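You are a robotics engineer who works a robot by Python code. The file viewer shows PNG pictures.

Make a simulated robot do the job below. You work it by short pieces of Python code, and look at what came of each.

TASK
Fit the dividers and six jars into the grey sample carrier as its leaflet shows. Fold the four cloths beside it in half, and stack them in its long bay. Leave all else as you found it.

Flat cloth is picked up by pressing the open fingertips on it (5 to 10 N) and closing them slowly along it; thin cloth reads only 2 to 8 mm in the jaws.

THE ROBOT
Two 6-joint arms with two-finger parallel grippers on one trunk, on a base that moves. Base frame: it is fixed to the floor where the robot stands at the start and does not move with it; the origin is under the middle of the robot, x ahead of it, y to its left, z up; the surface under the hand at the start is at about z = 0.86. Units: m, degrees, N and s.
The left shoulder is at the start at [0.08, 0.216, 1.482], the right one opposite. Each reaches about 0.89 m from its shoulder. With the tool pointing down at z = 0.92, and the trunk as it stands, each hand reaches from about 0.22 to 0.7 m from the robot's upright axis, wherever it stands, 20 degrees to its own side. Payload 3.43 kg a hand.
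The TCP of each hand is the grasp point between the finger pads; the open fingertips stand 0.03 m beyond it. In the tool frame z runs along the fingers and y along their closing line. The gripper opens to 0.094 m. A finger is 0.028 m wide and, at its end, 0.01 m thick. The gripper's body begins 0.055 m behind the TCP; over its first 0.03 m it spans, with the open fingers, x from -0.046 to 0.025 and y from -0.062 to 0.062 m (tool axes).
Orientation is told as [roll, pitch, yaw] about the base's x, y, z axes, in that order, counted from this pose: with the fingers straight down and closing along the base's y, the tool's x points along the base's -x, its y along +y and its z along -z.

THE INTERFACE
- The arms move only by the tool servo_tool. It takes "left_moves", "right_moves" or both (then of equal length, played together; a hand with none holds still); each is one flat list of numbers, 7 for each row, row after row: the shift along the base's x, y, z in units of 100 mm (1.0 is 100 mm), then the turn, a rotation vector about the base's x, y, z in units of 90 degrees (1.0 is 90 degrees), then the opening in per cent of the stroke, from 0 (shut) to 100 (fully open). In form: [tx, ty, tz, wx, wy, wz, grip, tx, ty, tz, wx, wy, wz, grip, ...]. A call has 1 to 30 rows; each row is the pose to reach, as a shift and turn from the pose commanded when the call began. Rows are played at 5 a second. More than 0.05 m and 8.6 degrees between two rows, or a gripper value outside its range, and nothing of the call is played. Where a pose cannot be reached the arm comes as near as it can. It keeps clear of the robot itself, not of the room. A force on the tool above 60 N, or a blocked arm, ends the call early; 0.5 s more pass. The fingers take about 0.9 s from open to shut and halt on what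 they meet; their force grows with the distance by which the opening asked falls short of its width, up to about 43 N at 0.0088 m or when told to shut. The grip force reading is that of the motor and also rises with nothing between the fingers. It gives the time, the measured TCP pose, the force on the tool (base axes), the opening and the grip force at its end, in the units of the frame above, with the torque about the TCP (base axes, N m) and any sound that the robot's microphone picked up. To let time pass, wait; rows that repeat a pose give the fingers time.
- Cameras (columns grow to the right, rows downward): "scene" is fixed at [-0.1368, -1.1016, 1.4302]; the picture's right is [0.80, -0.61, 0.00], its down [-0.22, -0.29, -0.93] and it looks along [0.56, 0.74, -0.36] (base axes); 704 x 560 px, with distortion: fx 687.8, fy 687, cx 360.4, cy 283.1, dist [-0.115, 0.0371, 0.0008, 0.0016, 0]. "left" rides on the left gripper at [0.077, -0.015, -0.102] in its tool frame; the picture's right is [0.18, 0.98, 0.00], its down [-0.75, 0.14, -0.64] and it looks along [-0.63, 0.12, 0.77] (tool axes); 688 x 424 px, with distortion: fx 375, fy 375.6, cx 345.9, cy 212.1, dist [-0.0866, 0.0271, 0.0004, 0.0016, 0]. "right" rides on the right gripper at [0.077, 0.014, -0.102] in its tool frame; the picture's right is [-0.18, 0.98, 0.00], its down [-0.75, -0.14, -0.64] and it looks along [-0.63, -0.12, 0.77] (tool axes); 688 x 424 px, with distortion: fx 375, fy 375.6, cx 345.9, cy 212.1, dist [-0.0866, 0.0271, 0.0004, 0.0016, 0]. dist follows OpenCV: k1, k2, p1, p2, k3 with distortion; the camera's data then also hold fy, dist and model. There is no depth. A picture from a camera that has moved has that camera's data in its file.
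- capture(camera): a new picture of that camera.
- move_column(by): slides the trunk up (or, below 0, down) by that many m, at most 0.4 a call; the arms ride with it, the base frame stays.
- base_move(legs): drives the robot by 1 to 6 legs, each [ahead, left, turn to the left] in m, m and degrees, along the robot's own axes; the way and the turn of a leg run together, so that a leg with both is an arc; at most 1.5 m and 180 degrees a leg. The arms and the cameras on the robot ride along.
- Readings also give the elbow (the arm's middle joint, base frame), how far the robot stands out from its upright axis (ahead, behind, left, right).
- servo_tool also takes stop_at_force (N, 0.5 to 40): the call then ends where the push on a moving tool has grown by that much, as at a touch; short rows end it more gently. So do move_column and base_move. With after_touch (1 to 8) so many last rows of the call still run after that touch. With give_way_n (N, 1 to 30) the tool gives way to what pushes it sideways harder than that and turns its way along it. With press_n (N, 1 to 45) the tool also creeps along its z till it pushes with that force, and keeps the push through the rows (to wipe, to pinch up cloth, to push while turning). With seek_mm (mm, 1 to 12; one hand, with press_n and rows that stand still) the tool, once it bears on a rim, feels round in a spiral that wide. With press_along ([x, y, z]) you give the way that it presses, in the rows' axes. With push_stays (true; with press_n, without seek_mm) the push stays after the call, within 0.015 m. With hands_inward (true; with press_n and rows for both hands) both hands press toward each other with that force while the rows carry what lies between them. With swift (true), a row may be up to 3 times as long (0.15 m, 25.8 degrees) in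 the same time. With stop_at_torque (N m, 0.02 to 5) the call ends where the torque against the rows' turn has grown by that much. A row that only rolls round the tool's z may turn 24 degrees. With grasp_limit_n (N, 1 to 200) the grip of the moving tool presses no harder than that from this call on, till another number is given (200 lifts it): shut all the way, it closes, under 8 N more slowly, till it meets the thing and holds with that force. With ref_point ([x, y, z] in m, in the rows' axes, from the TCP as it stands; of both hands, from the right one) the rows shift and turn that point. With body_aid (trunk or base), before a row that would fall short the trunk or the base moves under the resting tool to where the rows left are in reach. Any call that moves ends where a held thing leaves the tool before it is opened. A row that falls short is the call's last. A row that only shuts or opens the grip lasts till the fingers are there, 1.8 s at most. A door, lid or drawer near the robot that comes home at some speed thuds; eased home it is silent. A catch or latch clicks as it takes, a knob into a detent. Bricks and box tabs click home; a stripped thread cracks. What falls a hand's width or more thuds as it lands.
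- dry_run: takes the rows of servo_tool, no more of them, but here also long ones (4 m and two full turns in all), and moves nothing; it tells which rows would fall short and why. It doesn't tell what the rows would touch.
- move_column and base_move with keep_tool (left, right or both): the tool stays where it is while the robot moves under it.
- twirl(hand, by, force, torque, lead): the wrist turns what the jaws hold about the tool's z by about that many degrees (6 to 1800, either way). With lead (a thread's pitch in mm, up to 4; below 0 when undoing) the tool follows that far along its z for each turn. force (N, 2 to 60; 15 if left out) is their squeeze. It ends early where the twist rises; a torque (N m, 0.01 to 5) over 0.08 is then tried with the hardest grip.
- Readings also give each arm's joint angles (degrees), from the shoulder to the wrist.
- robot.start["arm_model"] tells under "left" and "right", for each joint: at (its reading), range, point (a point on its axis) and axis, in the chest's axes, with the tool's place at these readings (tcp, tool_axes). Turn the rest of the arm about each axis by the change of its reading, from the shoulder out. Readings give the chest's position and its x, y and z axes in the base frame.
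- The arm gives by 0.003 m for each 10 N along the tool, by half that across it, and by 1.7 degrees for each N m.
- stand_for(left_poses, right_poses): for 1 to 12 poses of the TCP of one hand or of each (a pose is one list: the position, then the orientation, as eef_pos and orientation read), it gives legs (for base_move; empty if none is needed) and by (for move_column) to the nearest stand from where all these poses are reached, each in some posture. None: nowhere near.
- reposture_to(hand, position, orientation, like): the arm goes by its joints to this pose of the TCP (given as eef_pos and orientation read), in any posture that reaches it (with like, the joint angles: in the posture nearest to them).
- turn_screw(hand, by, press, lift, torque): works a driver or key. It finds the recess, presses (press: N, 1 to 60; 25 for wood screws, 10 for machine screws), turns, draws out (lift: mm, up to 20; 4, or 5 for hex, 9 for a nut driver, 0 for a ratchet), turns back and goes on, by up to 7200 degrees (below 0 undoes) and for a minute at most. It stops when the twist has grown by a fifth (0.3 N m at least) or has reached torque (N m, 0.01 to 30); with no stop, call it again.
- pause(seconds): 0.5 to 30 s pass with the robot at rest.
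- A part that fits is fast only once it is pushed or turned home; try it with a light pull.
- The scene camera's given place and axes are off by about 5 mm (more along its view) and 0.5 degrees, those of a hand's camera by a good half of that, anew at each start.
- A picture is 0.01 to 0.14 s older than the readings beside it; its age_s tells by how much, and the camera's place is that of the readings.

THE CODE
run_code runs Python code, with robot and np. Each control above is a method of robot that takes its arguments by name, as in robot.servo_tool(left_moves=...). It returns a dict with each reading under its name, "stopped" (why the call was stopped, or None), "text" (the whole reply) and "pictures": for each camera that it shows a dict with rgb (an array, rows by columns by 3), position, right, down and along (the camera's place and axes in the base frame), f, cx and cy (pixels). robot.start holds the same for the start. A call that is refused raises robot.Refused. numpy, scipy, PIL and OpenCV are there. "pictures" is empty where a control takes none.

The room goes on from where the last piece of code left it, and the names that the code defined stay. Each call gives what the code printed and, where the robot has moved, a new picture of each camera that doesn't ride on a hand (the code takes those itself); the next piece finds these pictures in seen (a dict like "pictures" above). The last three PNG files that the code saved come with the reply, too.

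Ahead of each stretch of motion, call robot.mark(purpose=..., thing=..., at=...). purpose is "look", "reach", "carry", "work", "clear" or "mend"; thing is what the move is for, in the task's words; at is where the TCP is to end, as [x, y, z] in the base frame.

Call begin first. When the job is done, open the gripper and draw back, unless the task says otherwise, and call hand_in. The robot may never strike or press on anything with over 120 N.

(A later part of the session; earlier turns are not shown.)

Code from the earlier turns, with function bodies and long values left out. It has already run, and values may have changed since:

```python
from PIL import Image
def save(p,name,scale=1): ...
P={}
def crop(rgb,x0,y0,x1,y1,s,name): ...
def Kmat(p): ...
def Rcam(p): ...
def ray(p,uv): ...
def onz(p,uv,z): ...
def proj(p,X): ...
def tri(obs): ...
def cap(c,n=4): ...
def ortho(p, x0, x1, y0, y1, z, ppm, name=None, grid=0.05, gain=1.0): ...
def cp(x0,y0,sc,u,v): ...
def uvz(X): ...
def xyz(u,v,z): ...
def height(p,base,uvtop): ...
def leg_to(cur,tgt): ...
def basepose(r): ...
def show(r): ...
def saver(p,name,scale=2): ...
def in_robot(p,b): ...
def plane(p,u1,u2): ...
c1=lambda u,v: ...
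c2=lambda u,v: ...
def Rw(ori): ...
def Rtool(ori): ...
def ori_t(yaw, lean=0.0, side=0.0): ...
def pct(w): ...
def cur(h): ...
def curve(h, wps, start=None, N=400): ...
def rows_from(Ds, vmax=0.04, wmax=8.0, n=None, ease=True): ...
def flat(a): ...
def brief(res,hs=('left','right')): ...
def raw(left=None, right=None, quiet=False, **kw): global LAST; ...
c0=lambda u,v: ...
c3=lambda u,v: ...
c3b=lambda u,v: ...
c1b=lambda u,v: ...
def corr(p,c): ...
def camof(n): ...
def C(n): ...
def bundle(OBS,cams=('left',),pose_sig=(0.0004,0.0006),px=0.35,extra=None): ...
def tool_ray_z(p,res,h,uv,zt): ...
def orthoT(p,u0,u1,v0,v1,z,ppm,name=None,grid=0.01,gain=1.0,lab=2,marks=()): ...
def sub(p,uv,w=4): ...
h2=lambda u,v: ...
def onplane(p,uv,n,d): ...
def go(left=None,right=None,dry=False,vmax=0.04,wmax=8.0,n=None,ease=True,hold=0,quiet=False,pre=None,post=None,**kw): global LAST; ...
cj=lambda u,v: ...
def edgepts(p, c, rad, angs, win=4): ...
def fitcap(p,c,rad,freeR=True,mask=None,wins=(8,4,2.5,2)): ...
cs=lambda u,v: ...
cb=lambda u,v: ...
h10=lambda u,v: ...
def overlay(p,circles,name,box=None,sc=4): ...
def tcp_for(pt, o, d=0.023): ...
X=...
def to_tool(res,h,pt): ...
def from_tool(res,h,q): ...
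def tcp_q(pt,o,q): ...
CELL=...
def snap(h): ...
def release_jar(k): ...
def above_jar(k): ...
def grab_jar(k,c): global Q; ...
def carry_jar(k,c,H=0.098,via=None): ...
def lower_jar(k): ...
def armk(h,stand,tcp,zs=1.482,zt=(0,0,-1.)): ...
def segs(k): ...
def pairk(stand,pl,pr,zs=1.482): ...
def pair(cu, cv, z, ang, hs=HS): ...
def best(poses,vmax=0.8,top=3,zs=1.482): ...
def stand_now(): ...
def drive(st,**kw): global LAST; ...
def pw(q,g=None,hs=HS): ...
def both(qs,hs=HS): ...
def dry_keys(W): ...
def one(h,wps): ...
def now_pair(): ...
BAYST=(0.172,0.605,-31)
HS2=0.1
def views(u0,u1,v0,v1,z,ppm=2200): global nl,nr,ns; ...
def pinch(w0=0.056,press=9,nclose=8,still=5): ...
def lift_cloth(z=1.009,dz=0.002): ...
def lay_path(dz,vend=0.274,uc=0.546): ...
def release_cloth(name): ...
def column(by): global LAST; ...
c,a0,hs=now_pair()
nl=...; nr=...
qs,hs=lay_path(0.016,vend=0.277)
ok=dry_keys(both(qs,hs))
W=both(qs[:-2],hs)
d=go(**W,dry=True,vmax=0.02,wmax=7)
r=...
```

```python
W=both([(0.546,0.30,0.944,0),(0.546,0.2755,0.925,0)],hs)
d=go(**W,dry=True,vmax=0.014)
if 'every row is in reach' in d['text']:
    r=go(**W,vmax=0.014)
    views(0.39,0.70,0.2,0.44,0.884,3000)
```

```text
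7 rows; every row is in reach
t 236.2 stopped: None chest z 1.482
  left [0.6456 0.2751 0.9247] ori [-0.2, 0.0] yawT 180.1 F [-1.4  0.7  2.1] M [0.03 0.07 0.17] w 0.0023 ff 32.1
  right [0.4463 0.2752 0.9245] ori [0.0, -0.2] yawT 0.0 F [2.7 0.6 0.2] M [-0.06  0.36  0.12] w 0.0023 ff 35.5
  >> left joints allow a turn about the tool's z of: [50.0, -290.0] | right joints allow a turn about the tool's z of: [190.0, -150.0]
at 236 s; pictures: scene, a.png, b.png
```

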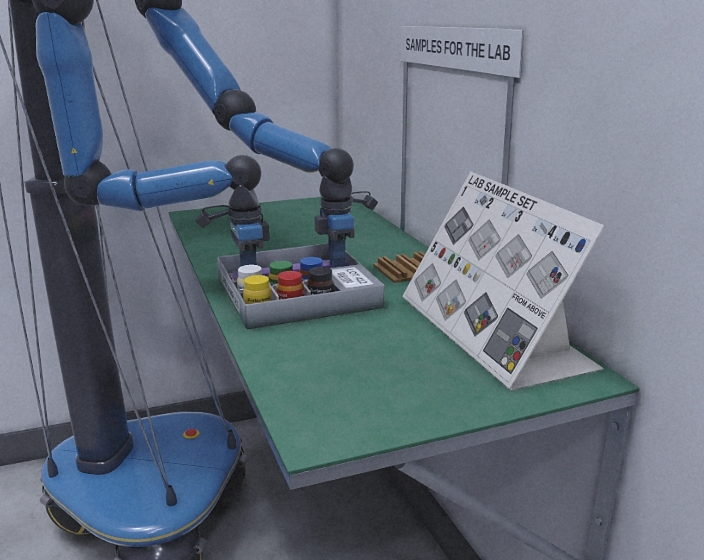

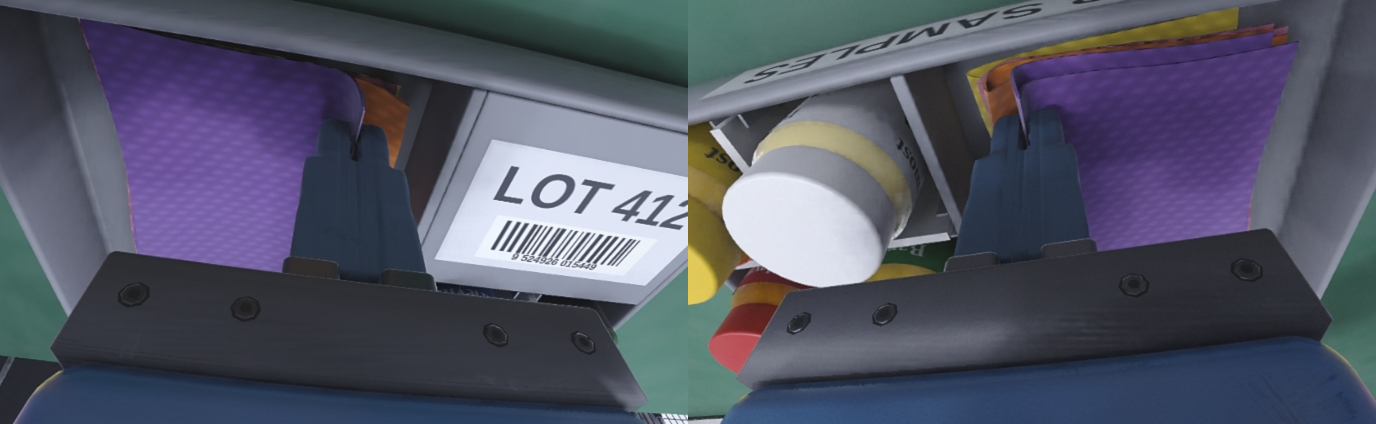

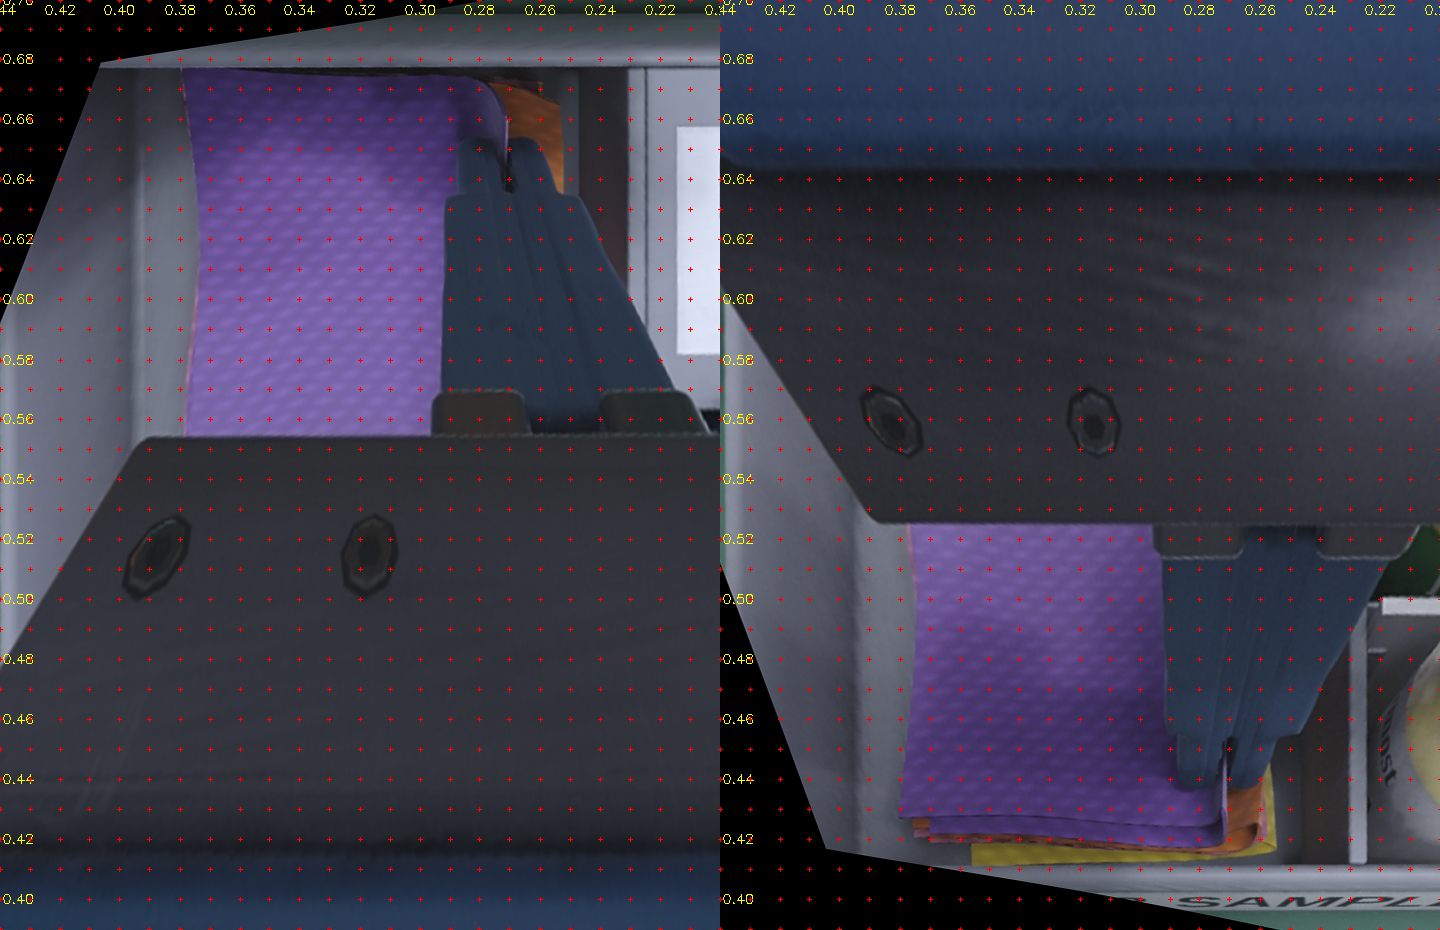

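```python
r=release_cloth('purple')
views(0.39,0.70,0.2,0.44,0.886,3000)
PREV=(nl,nr)
```

```text
t 238.5 stopped: None chest z 1.482
  left [0.6461 0.2754 1.0003] ori [0.0, 0.0] yawT 180.1 F [-0.7 -1.3  1.1] M [ 0.11 -0.25  0.  ] w 0.0164 ff 0.0
  right [0.4458 0.2754 1.0002] ori [0.1, 0.2] yawT 0.0 F [ 1.5 -0.2 -2.3] M [0.04 0.22 0.  ] w 0.0164 ff 0.0
  >> left joints allow a turn about the tool's z of: [50.0, -290.0] | right joints allow a turn about the tool's z of: [190.0, -150.0]
at 238 s; pictures: scene, a.png, b.png
```

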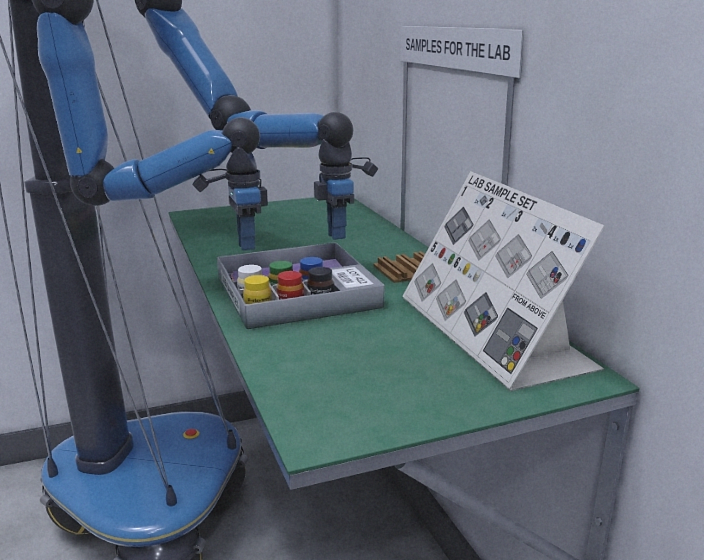

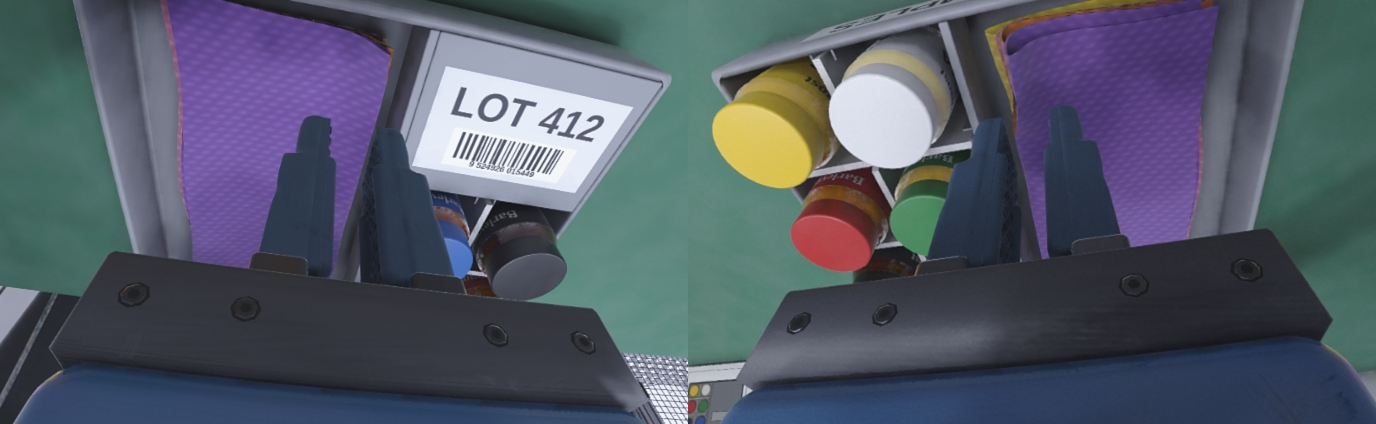

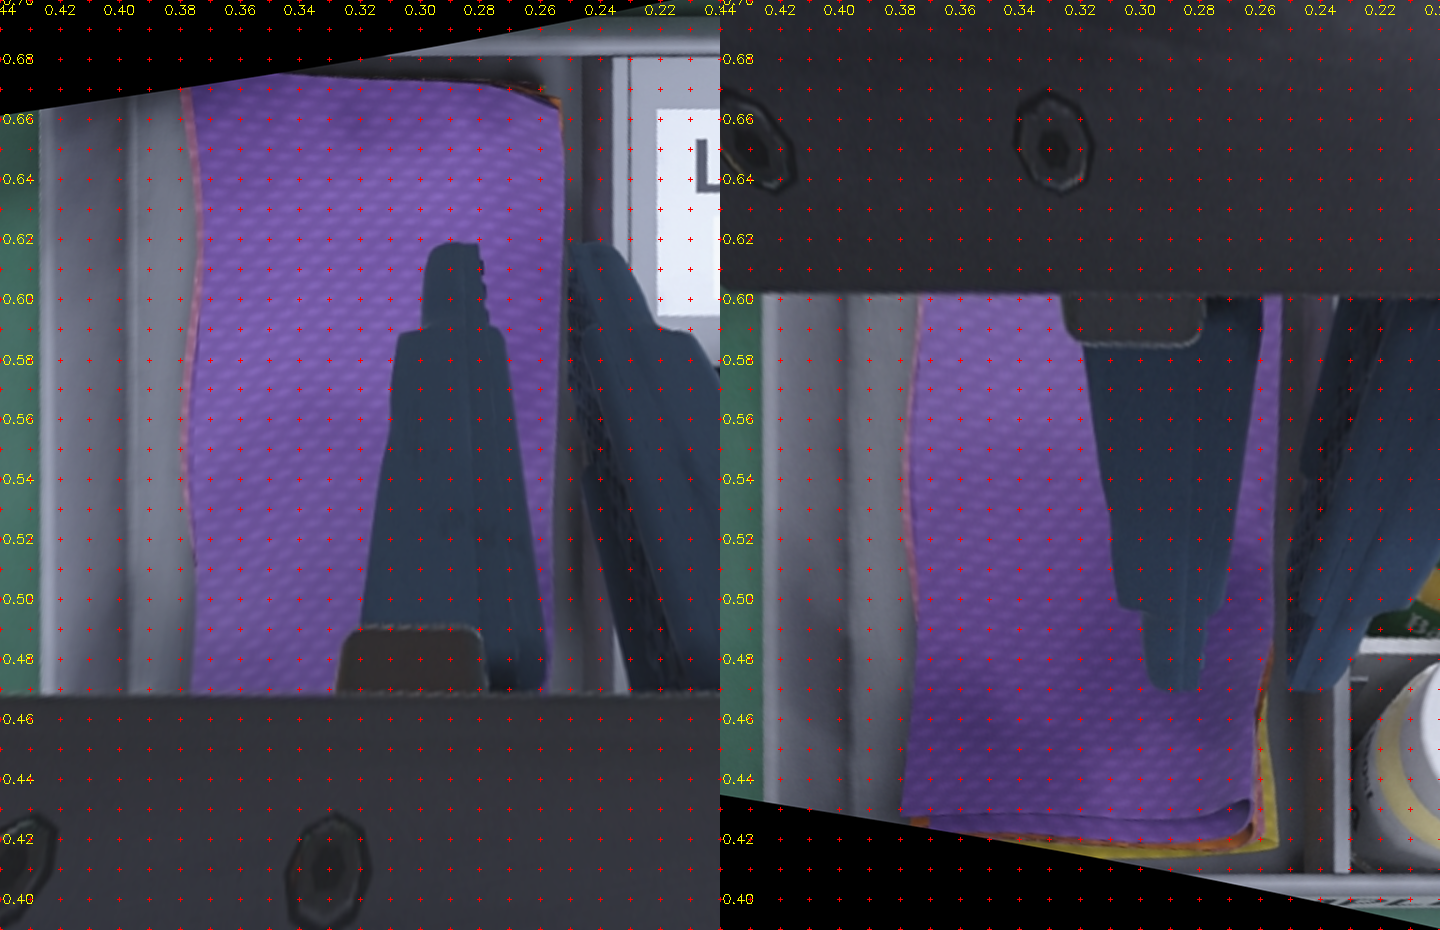

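```python
robot.mark(purpose='clear',thing='sample carrier',at=list(xyz(0.63,0.62,1.008)))
L=[((0.645,0.42,1.008),ori_t(-150),60),((0.63,0.62,1.008),ori_t(-105),100)]
Rr=[((0.44,0.38,1.008),ori_t(0),60),((0.43,0.49,1.008),ori_t(0),100)]
d=go(left=L,right=Rr,dry=True)
if 'every row is in reach' in d['text']:
    r=go(left=L,right=Rr)
    ns=snap('scene');nl=snap('left');nr=snap('right')
    saver(P[nl],'a.png');saver(P[nr],'b.png');crop(P[ns]['rgb'],200,215,440,345,6,'c.png')
```

```text
11 rows; every row is in reach
t 241.2 stopped: None chest z 1.482
  left [0.6294 0.6197 1.008 ] ori [0.2, -0.2] yawT -105.2 F [-1.6 -1.   2.5] M [ 0.09 -0.29  0.14] w 0.0926 ff 0.0
  right [0.4306 0.4899 1.0078] ori [-0.2, -0.1] yawT -0.2 F [0.8 1.4 0.4] M [-0.17  0.17 -0.02] w 0.0923 ff 0.1
  >> left joints allow a turn about the tool's z of: [90.0, -250.0] | right joints allow a turn about the tool's z of: [150.0, -190.0]
at 241 s; pictures: scene, a.png, b.png, c.png
```

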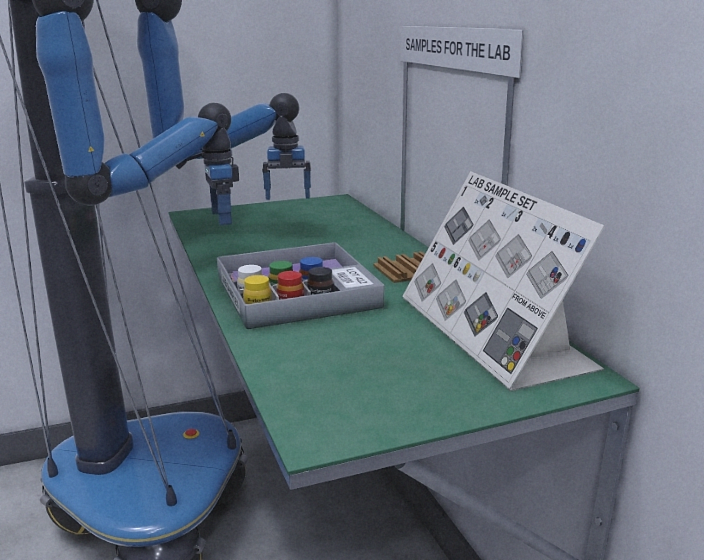

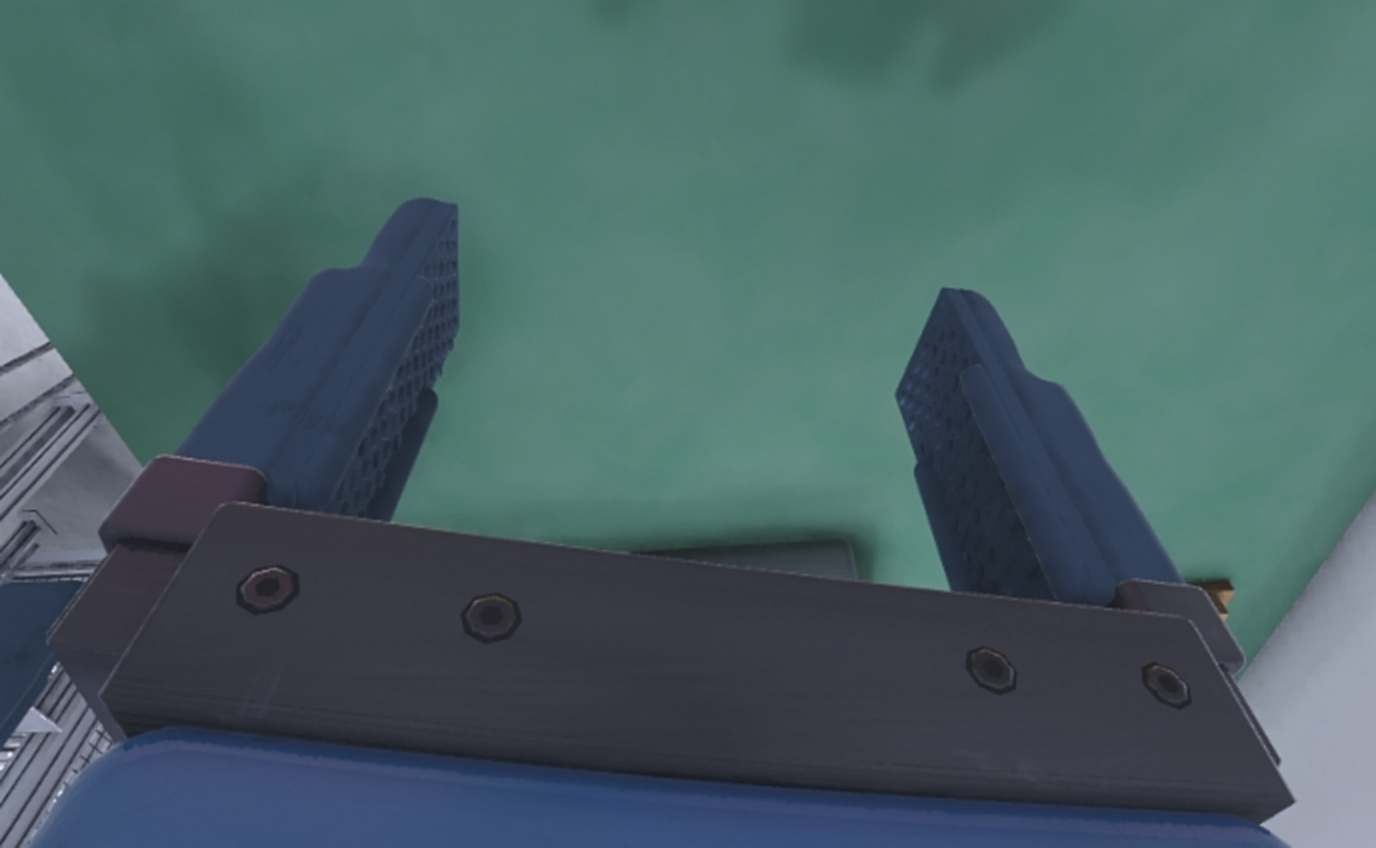

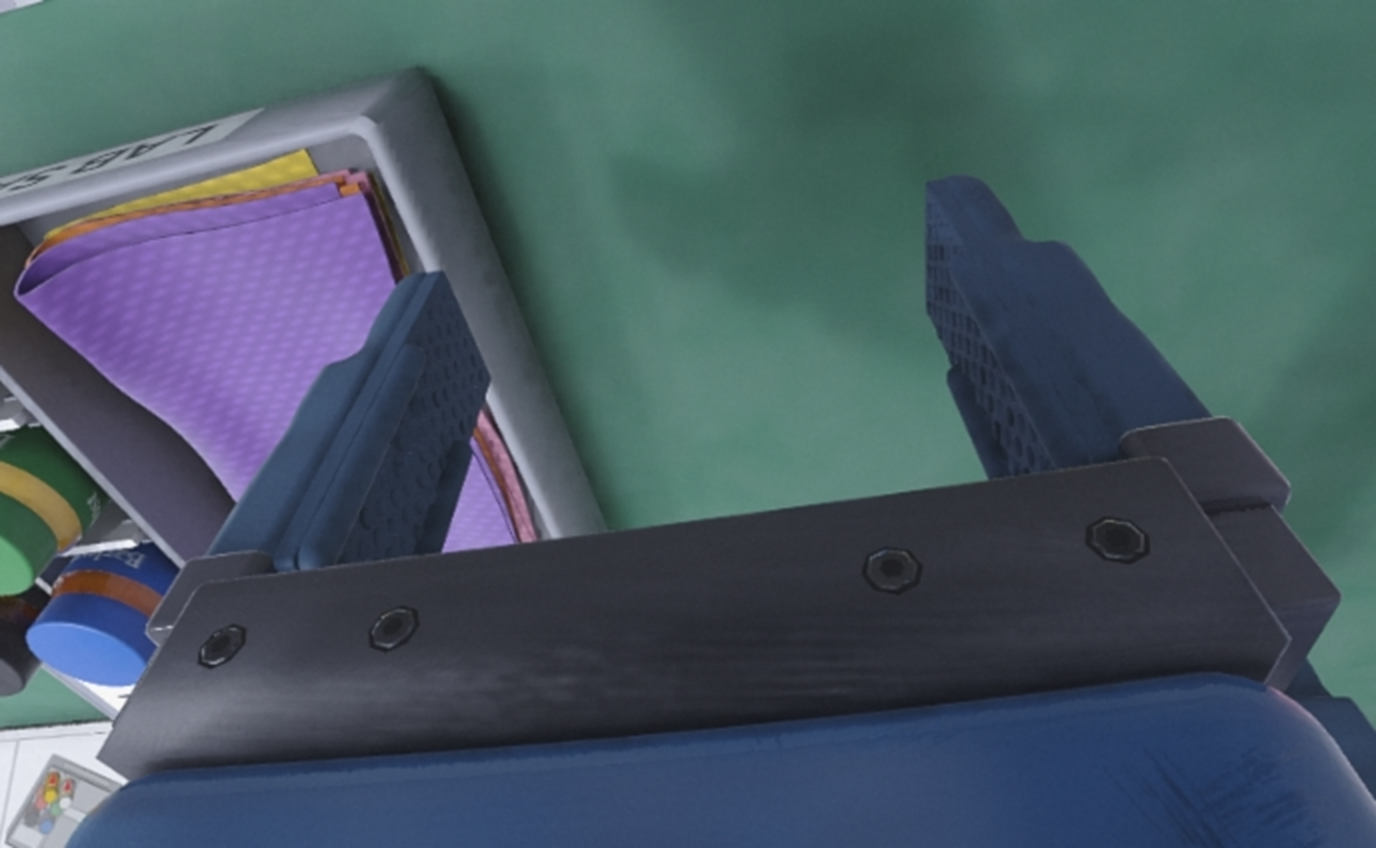

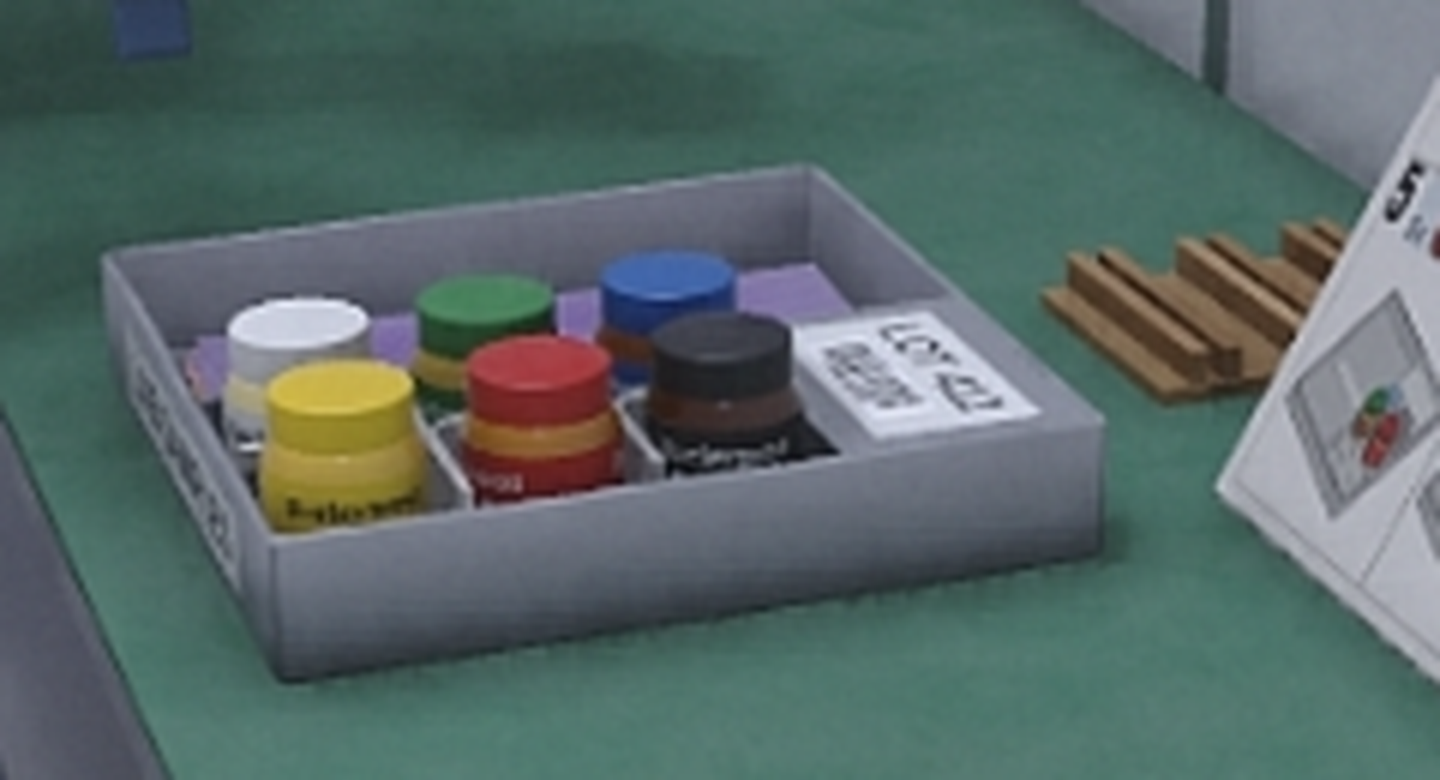

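```python
Xc,e=tri([(C(PREV[1]),np.array([319.,55.])),(C(nr),h2(16,296))]);print('crease corner',uvz(Xc),e)
Xc,e=tri([(C(PREV[1]),np.array([530.,7.])),(C(nr),h2(363,193))]);print('hem corner',uvz(Xc),e)
S=C(ns);cf=lambda u,v:cp(200,215,6,u,v)
for k,q in dict(white=(298,324),yellow=(340,386),green=(485,298),red=(538,362),blue=(667,274),black=(722,336)).items():
    print(k,uvz(onz(S,cf(*q),0.9476)),CELL[k])
print('label corner',uvz(onz(S,cf(1042,411),0.9133)),uvz(X['lab_fr']))
print('rack corner',uvz(onz(S,cf(1166,395),0.8686)),uvz(X['rack_r_top']))
```

```text
crease corner [0.4272 0.2657 0.9084] [array([0. , 0.1]), array([-0.1, -0.1])]
hem corner [0.4298 0.3814 0.8813] [array([-0.1, -0.8]), array([0.3, 0.7])]
white [0.4345 0.2046 0.9476] (0.435, 0.2062)
yellow [0.4347 0.1423 0.9476] (0.4348, 0.1417)
green [0.5004 0.2069 0.9476] (0.5007, 0.2062)
red [0.5009 0.1404 0.9476] (0.5007, 0.1417)
blue [0.5662 0.2079 0.9476] (0.5657, 0.2062)
black [0.5651 0.1421 0.9476] (0.5657, 0.1417)
label corner [0.6723 0.1209 0.9133] [0.6715 0.1195 0.9132]
rack corner [0.7646 0.2245 0.8686] [0.7654 0.2304 0.8673]
at 241 s; pictures: none, as the robot has not moved
```

```python
from PIL import Image
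for cam in ["scene","left","right"]:
    r = robot.capture(camera=cam)
    p = r["pictures"][cam]
    Image.fromarray(np.asarray(p["rgb"]).astype(np.uint8)).save(f"final_{cam}.png")
print(r["text"][:1500])
```

```text
taken
at 241 s; pictures: final_scene.png, final_left.png, final_right.png
```

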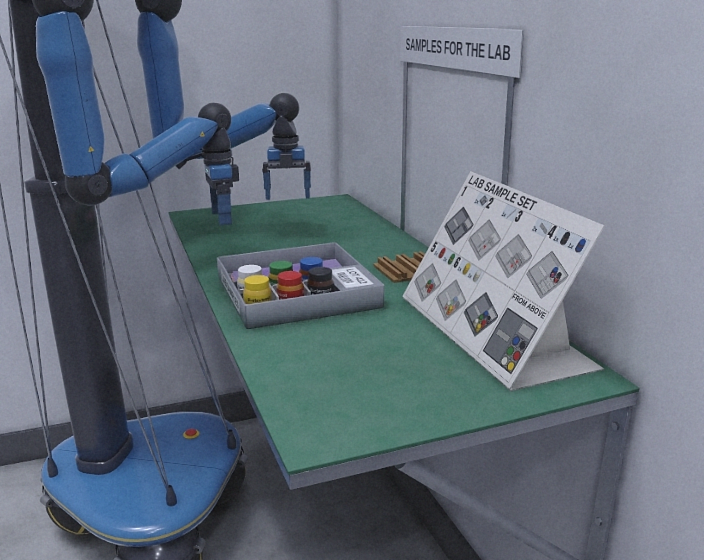

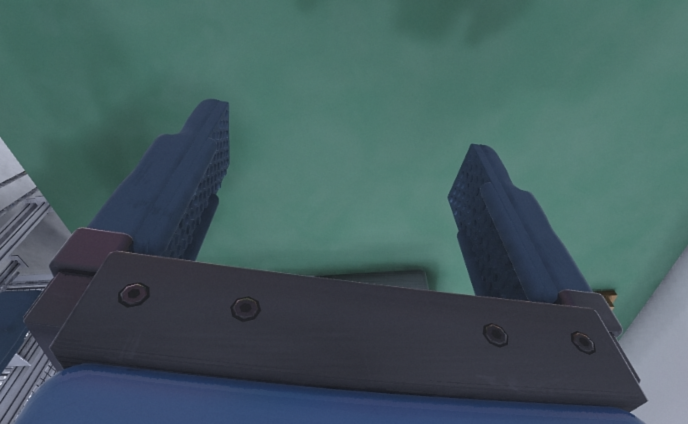

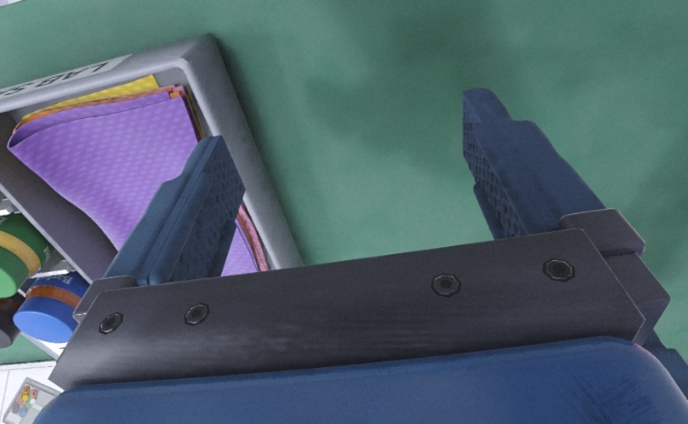

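Request:
hand_in()

```text
Handed in.
```

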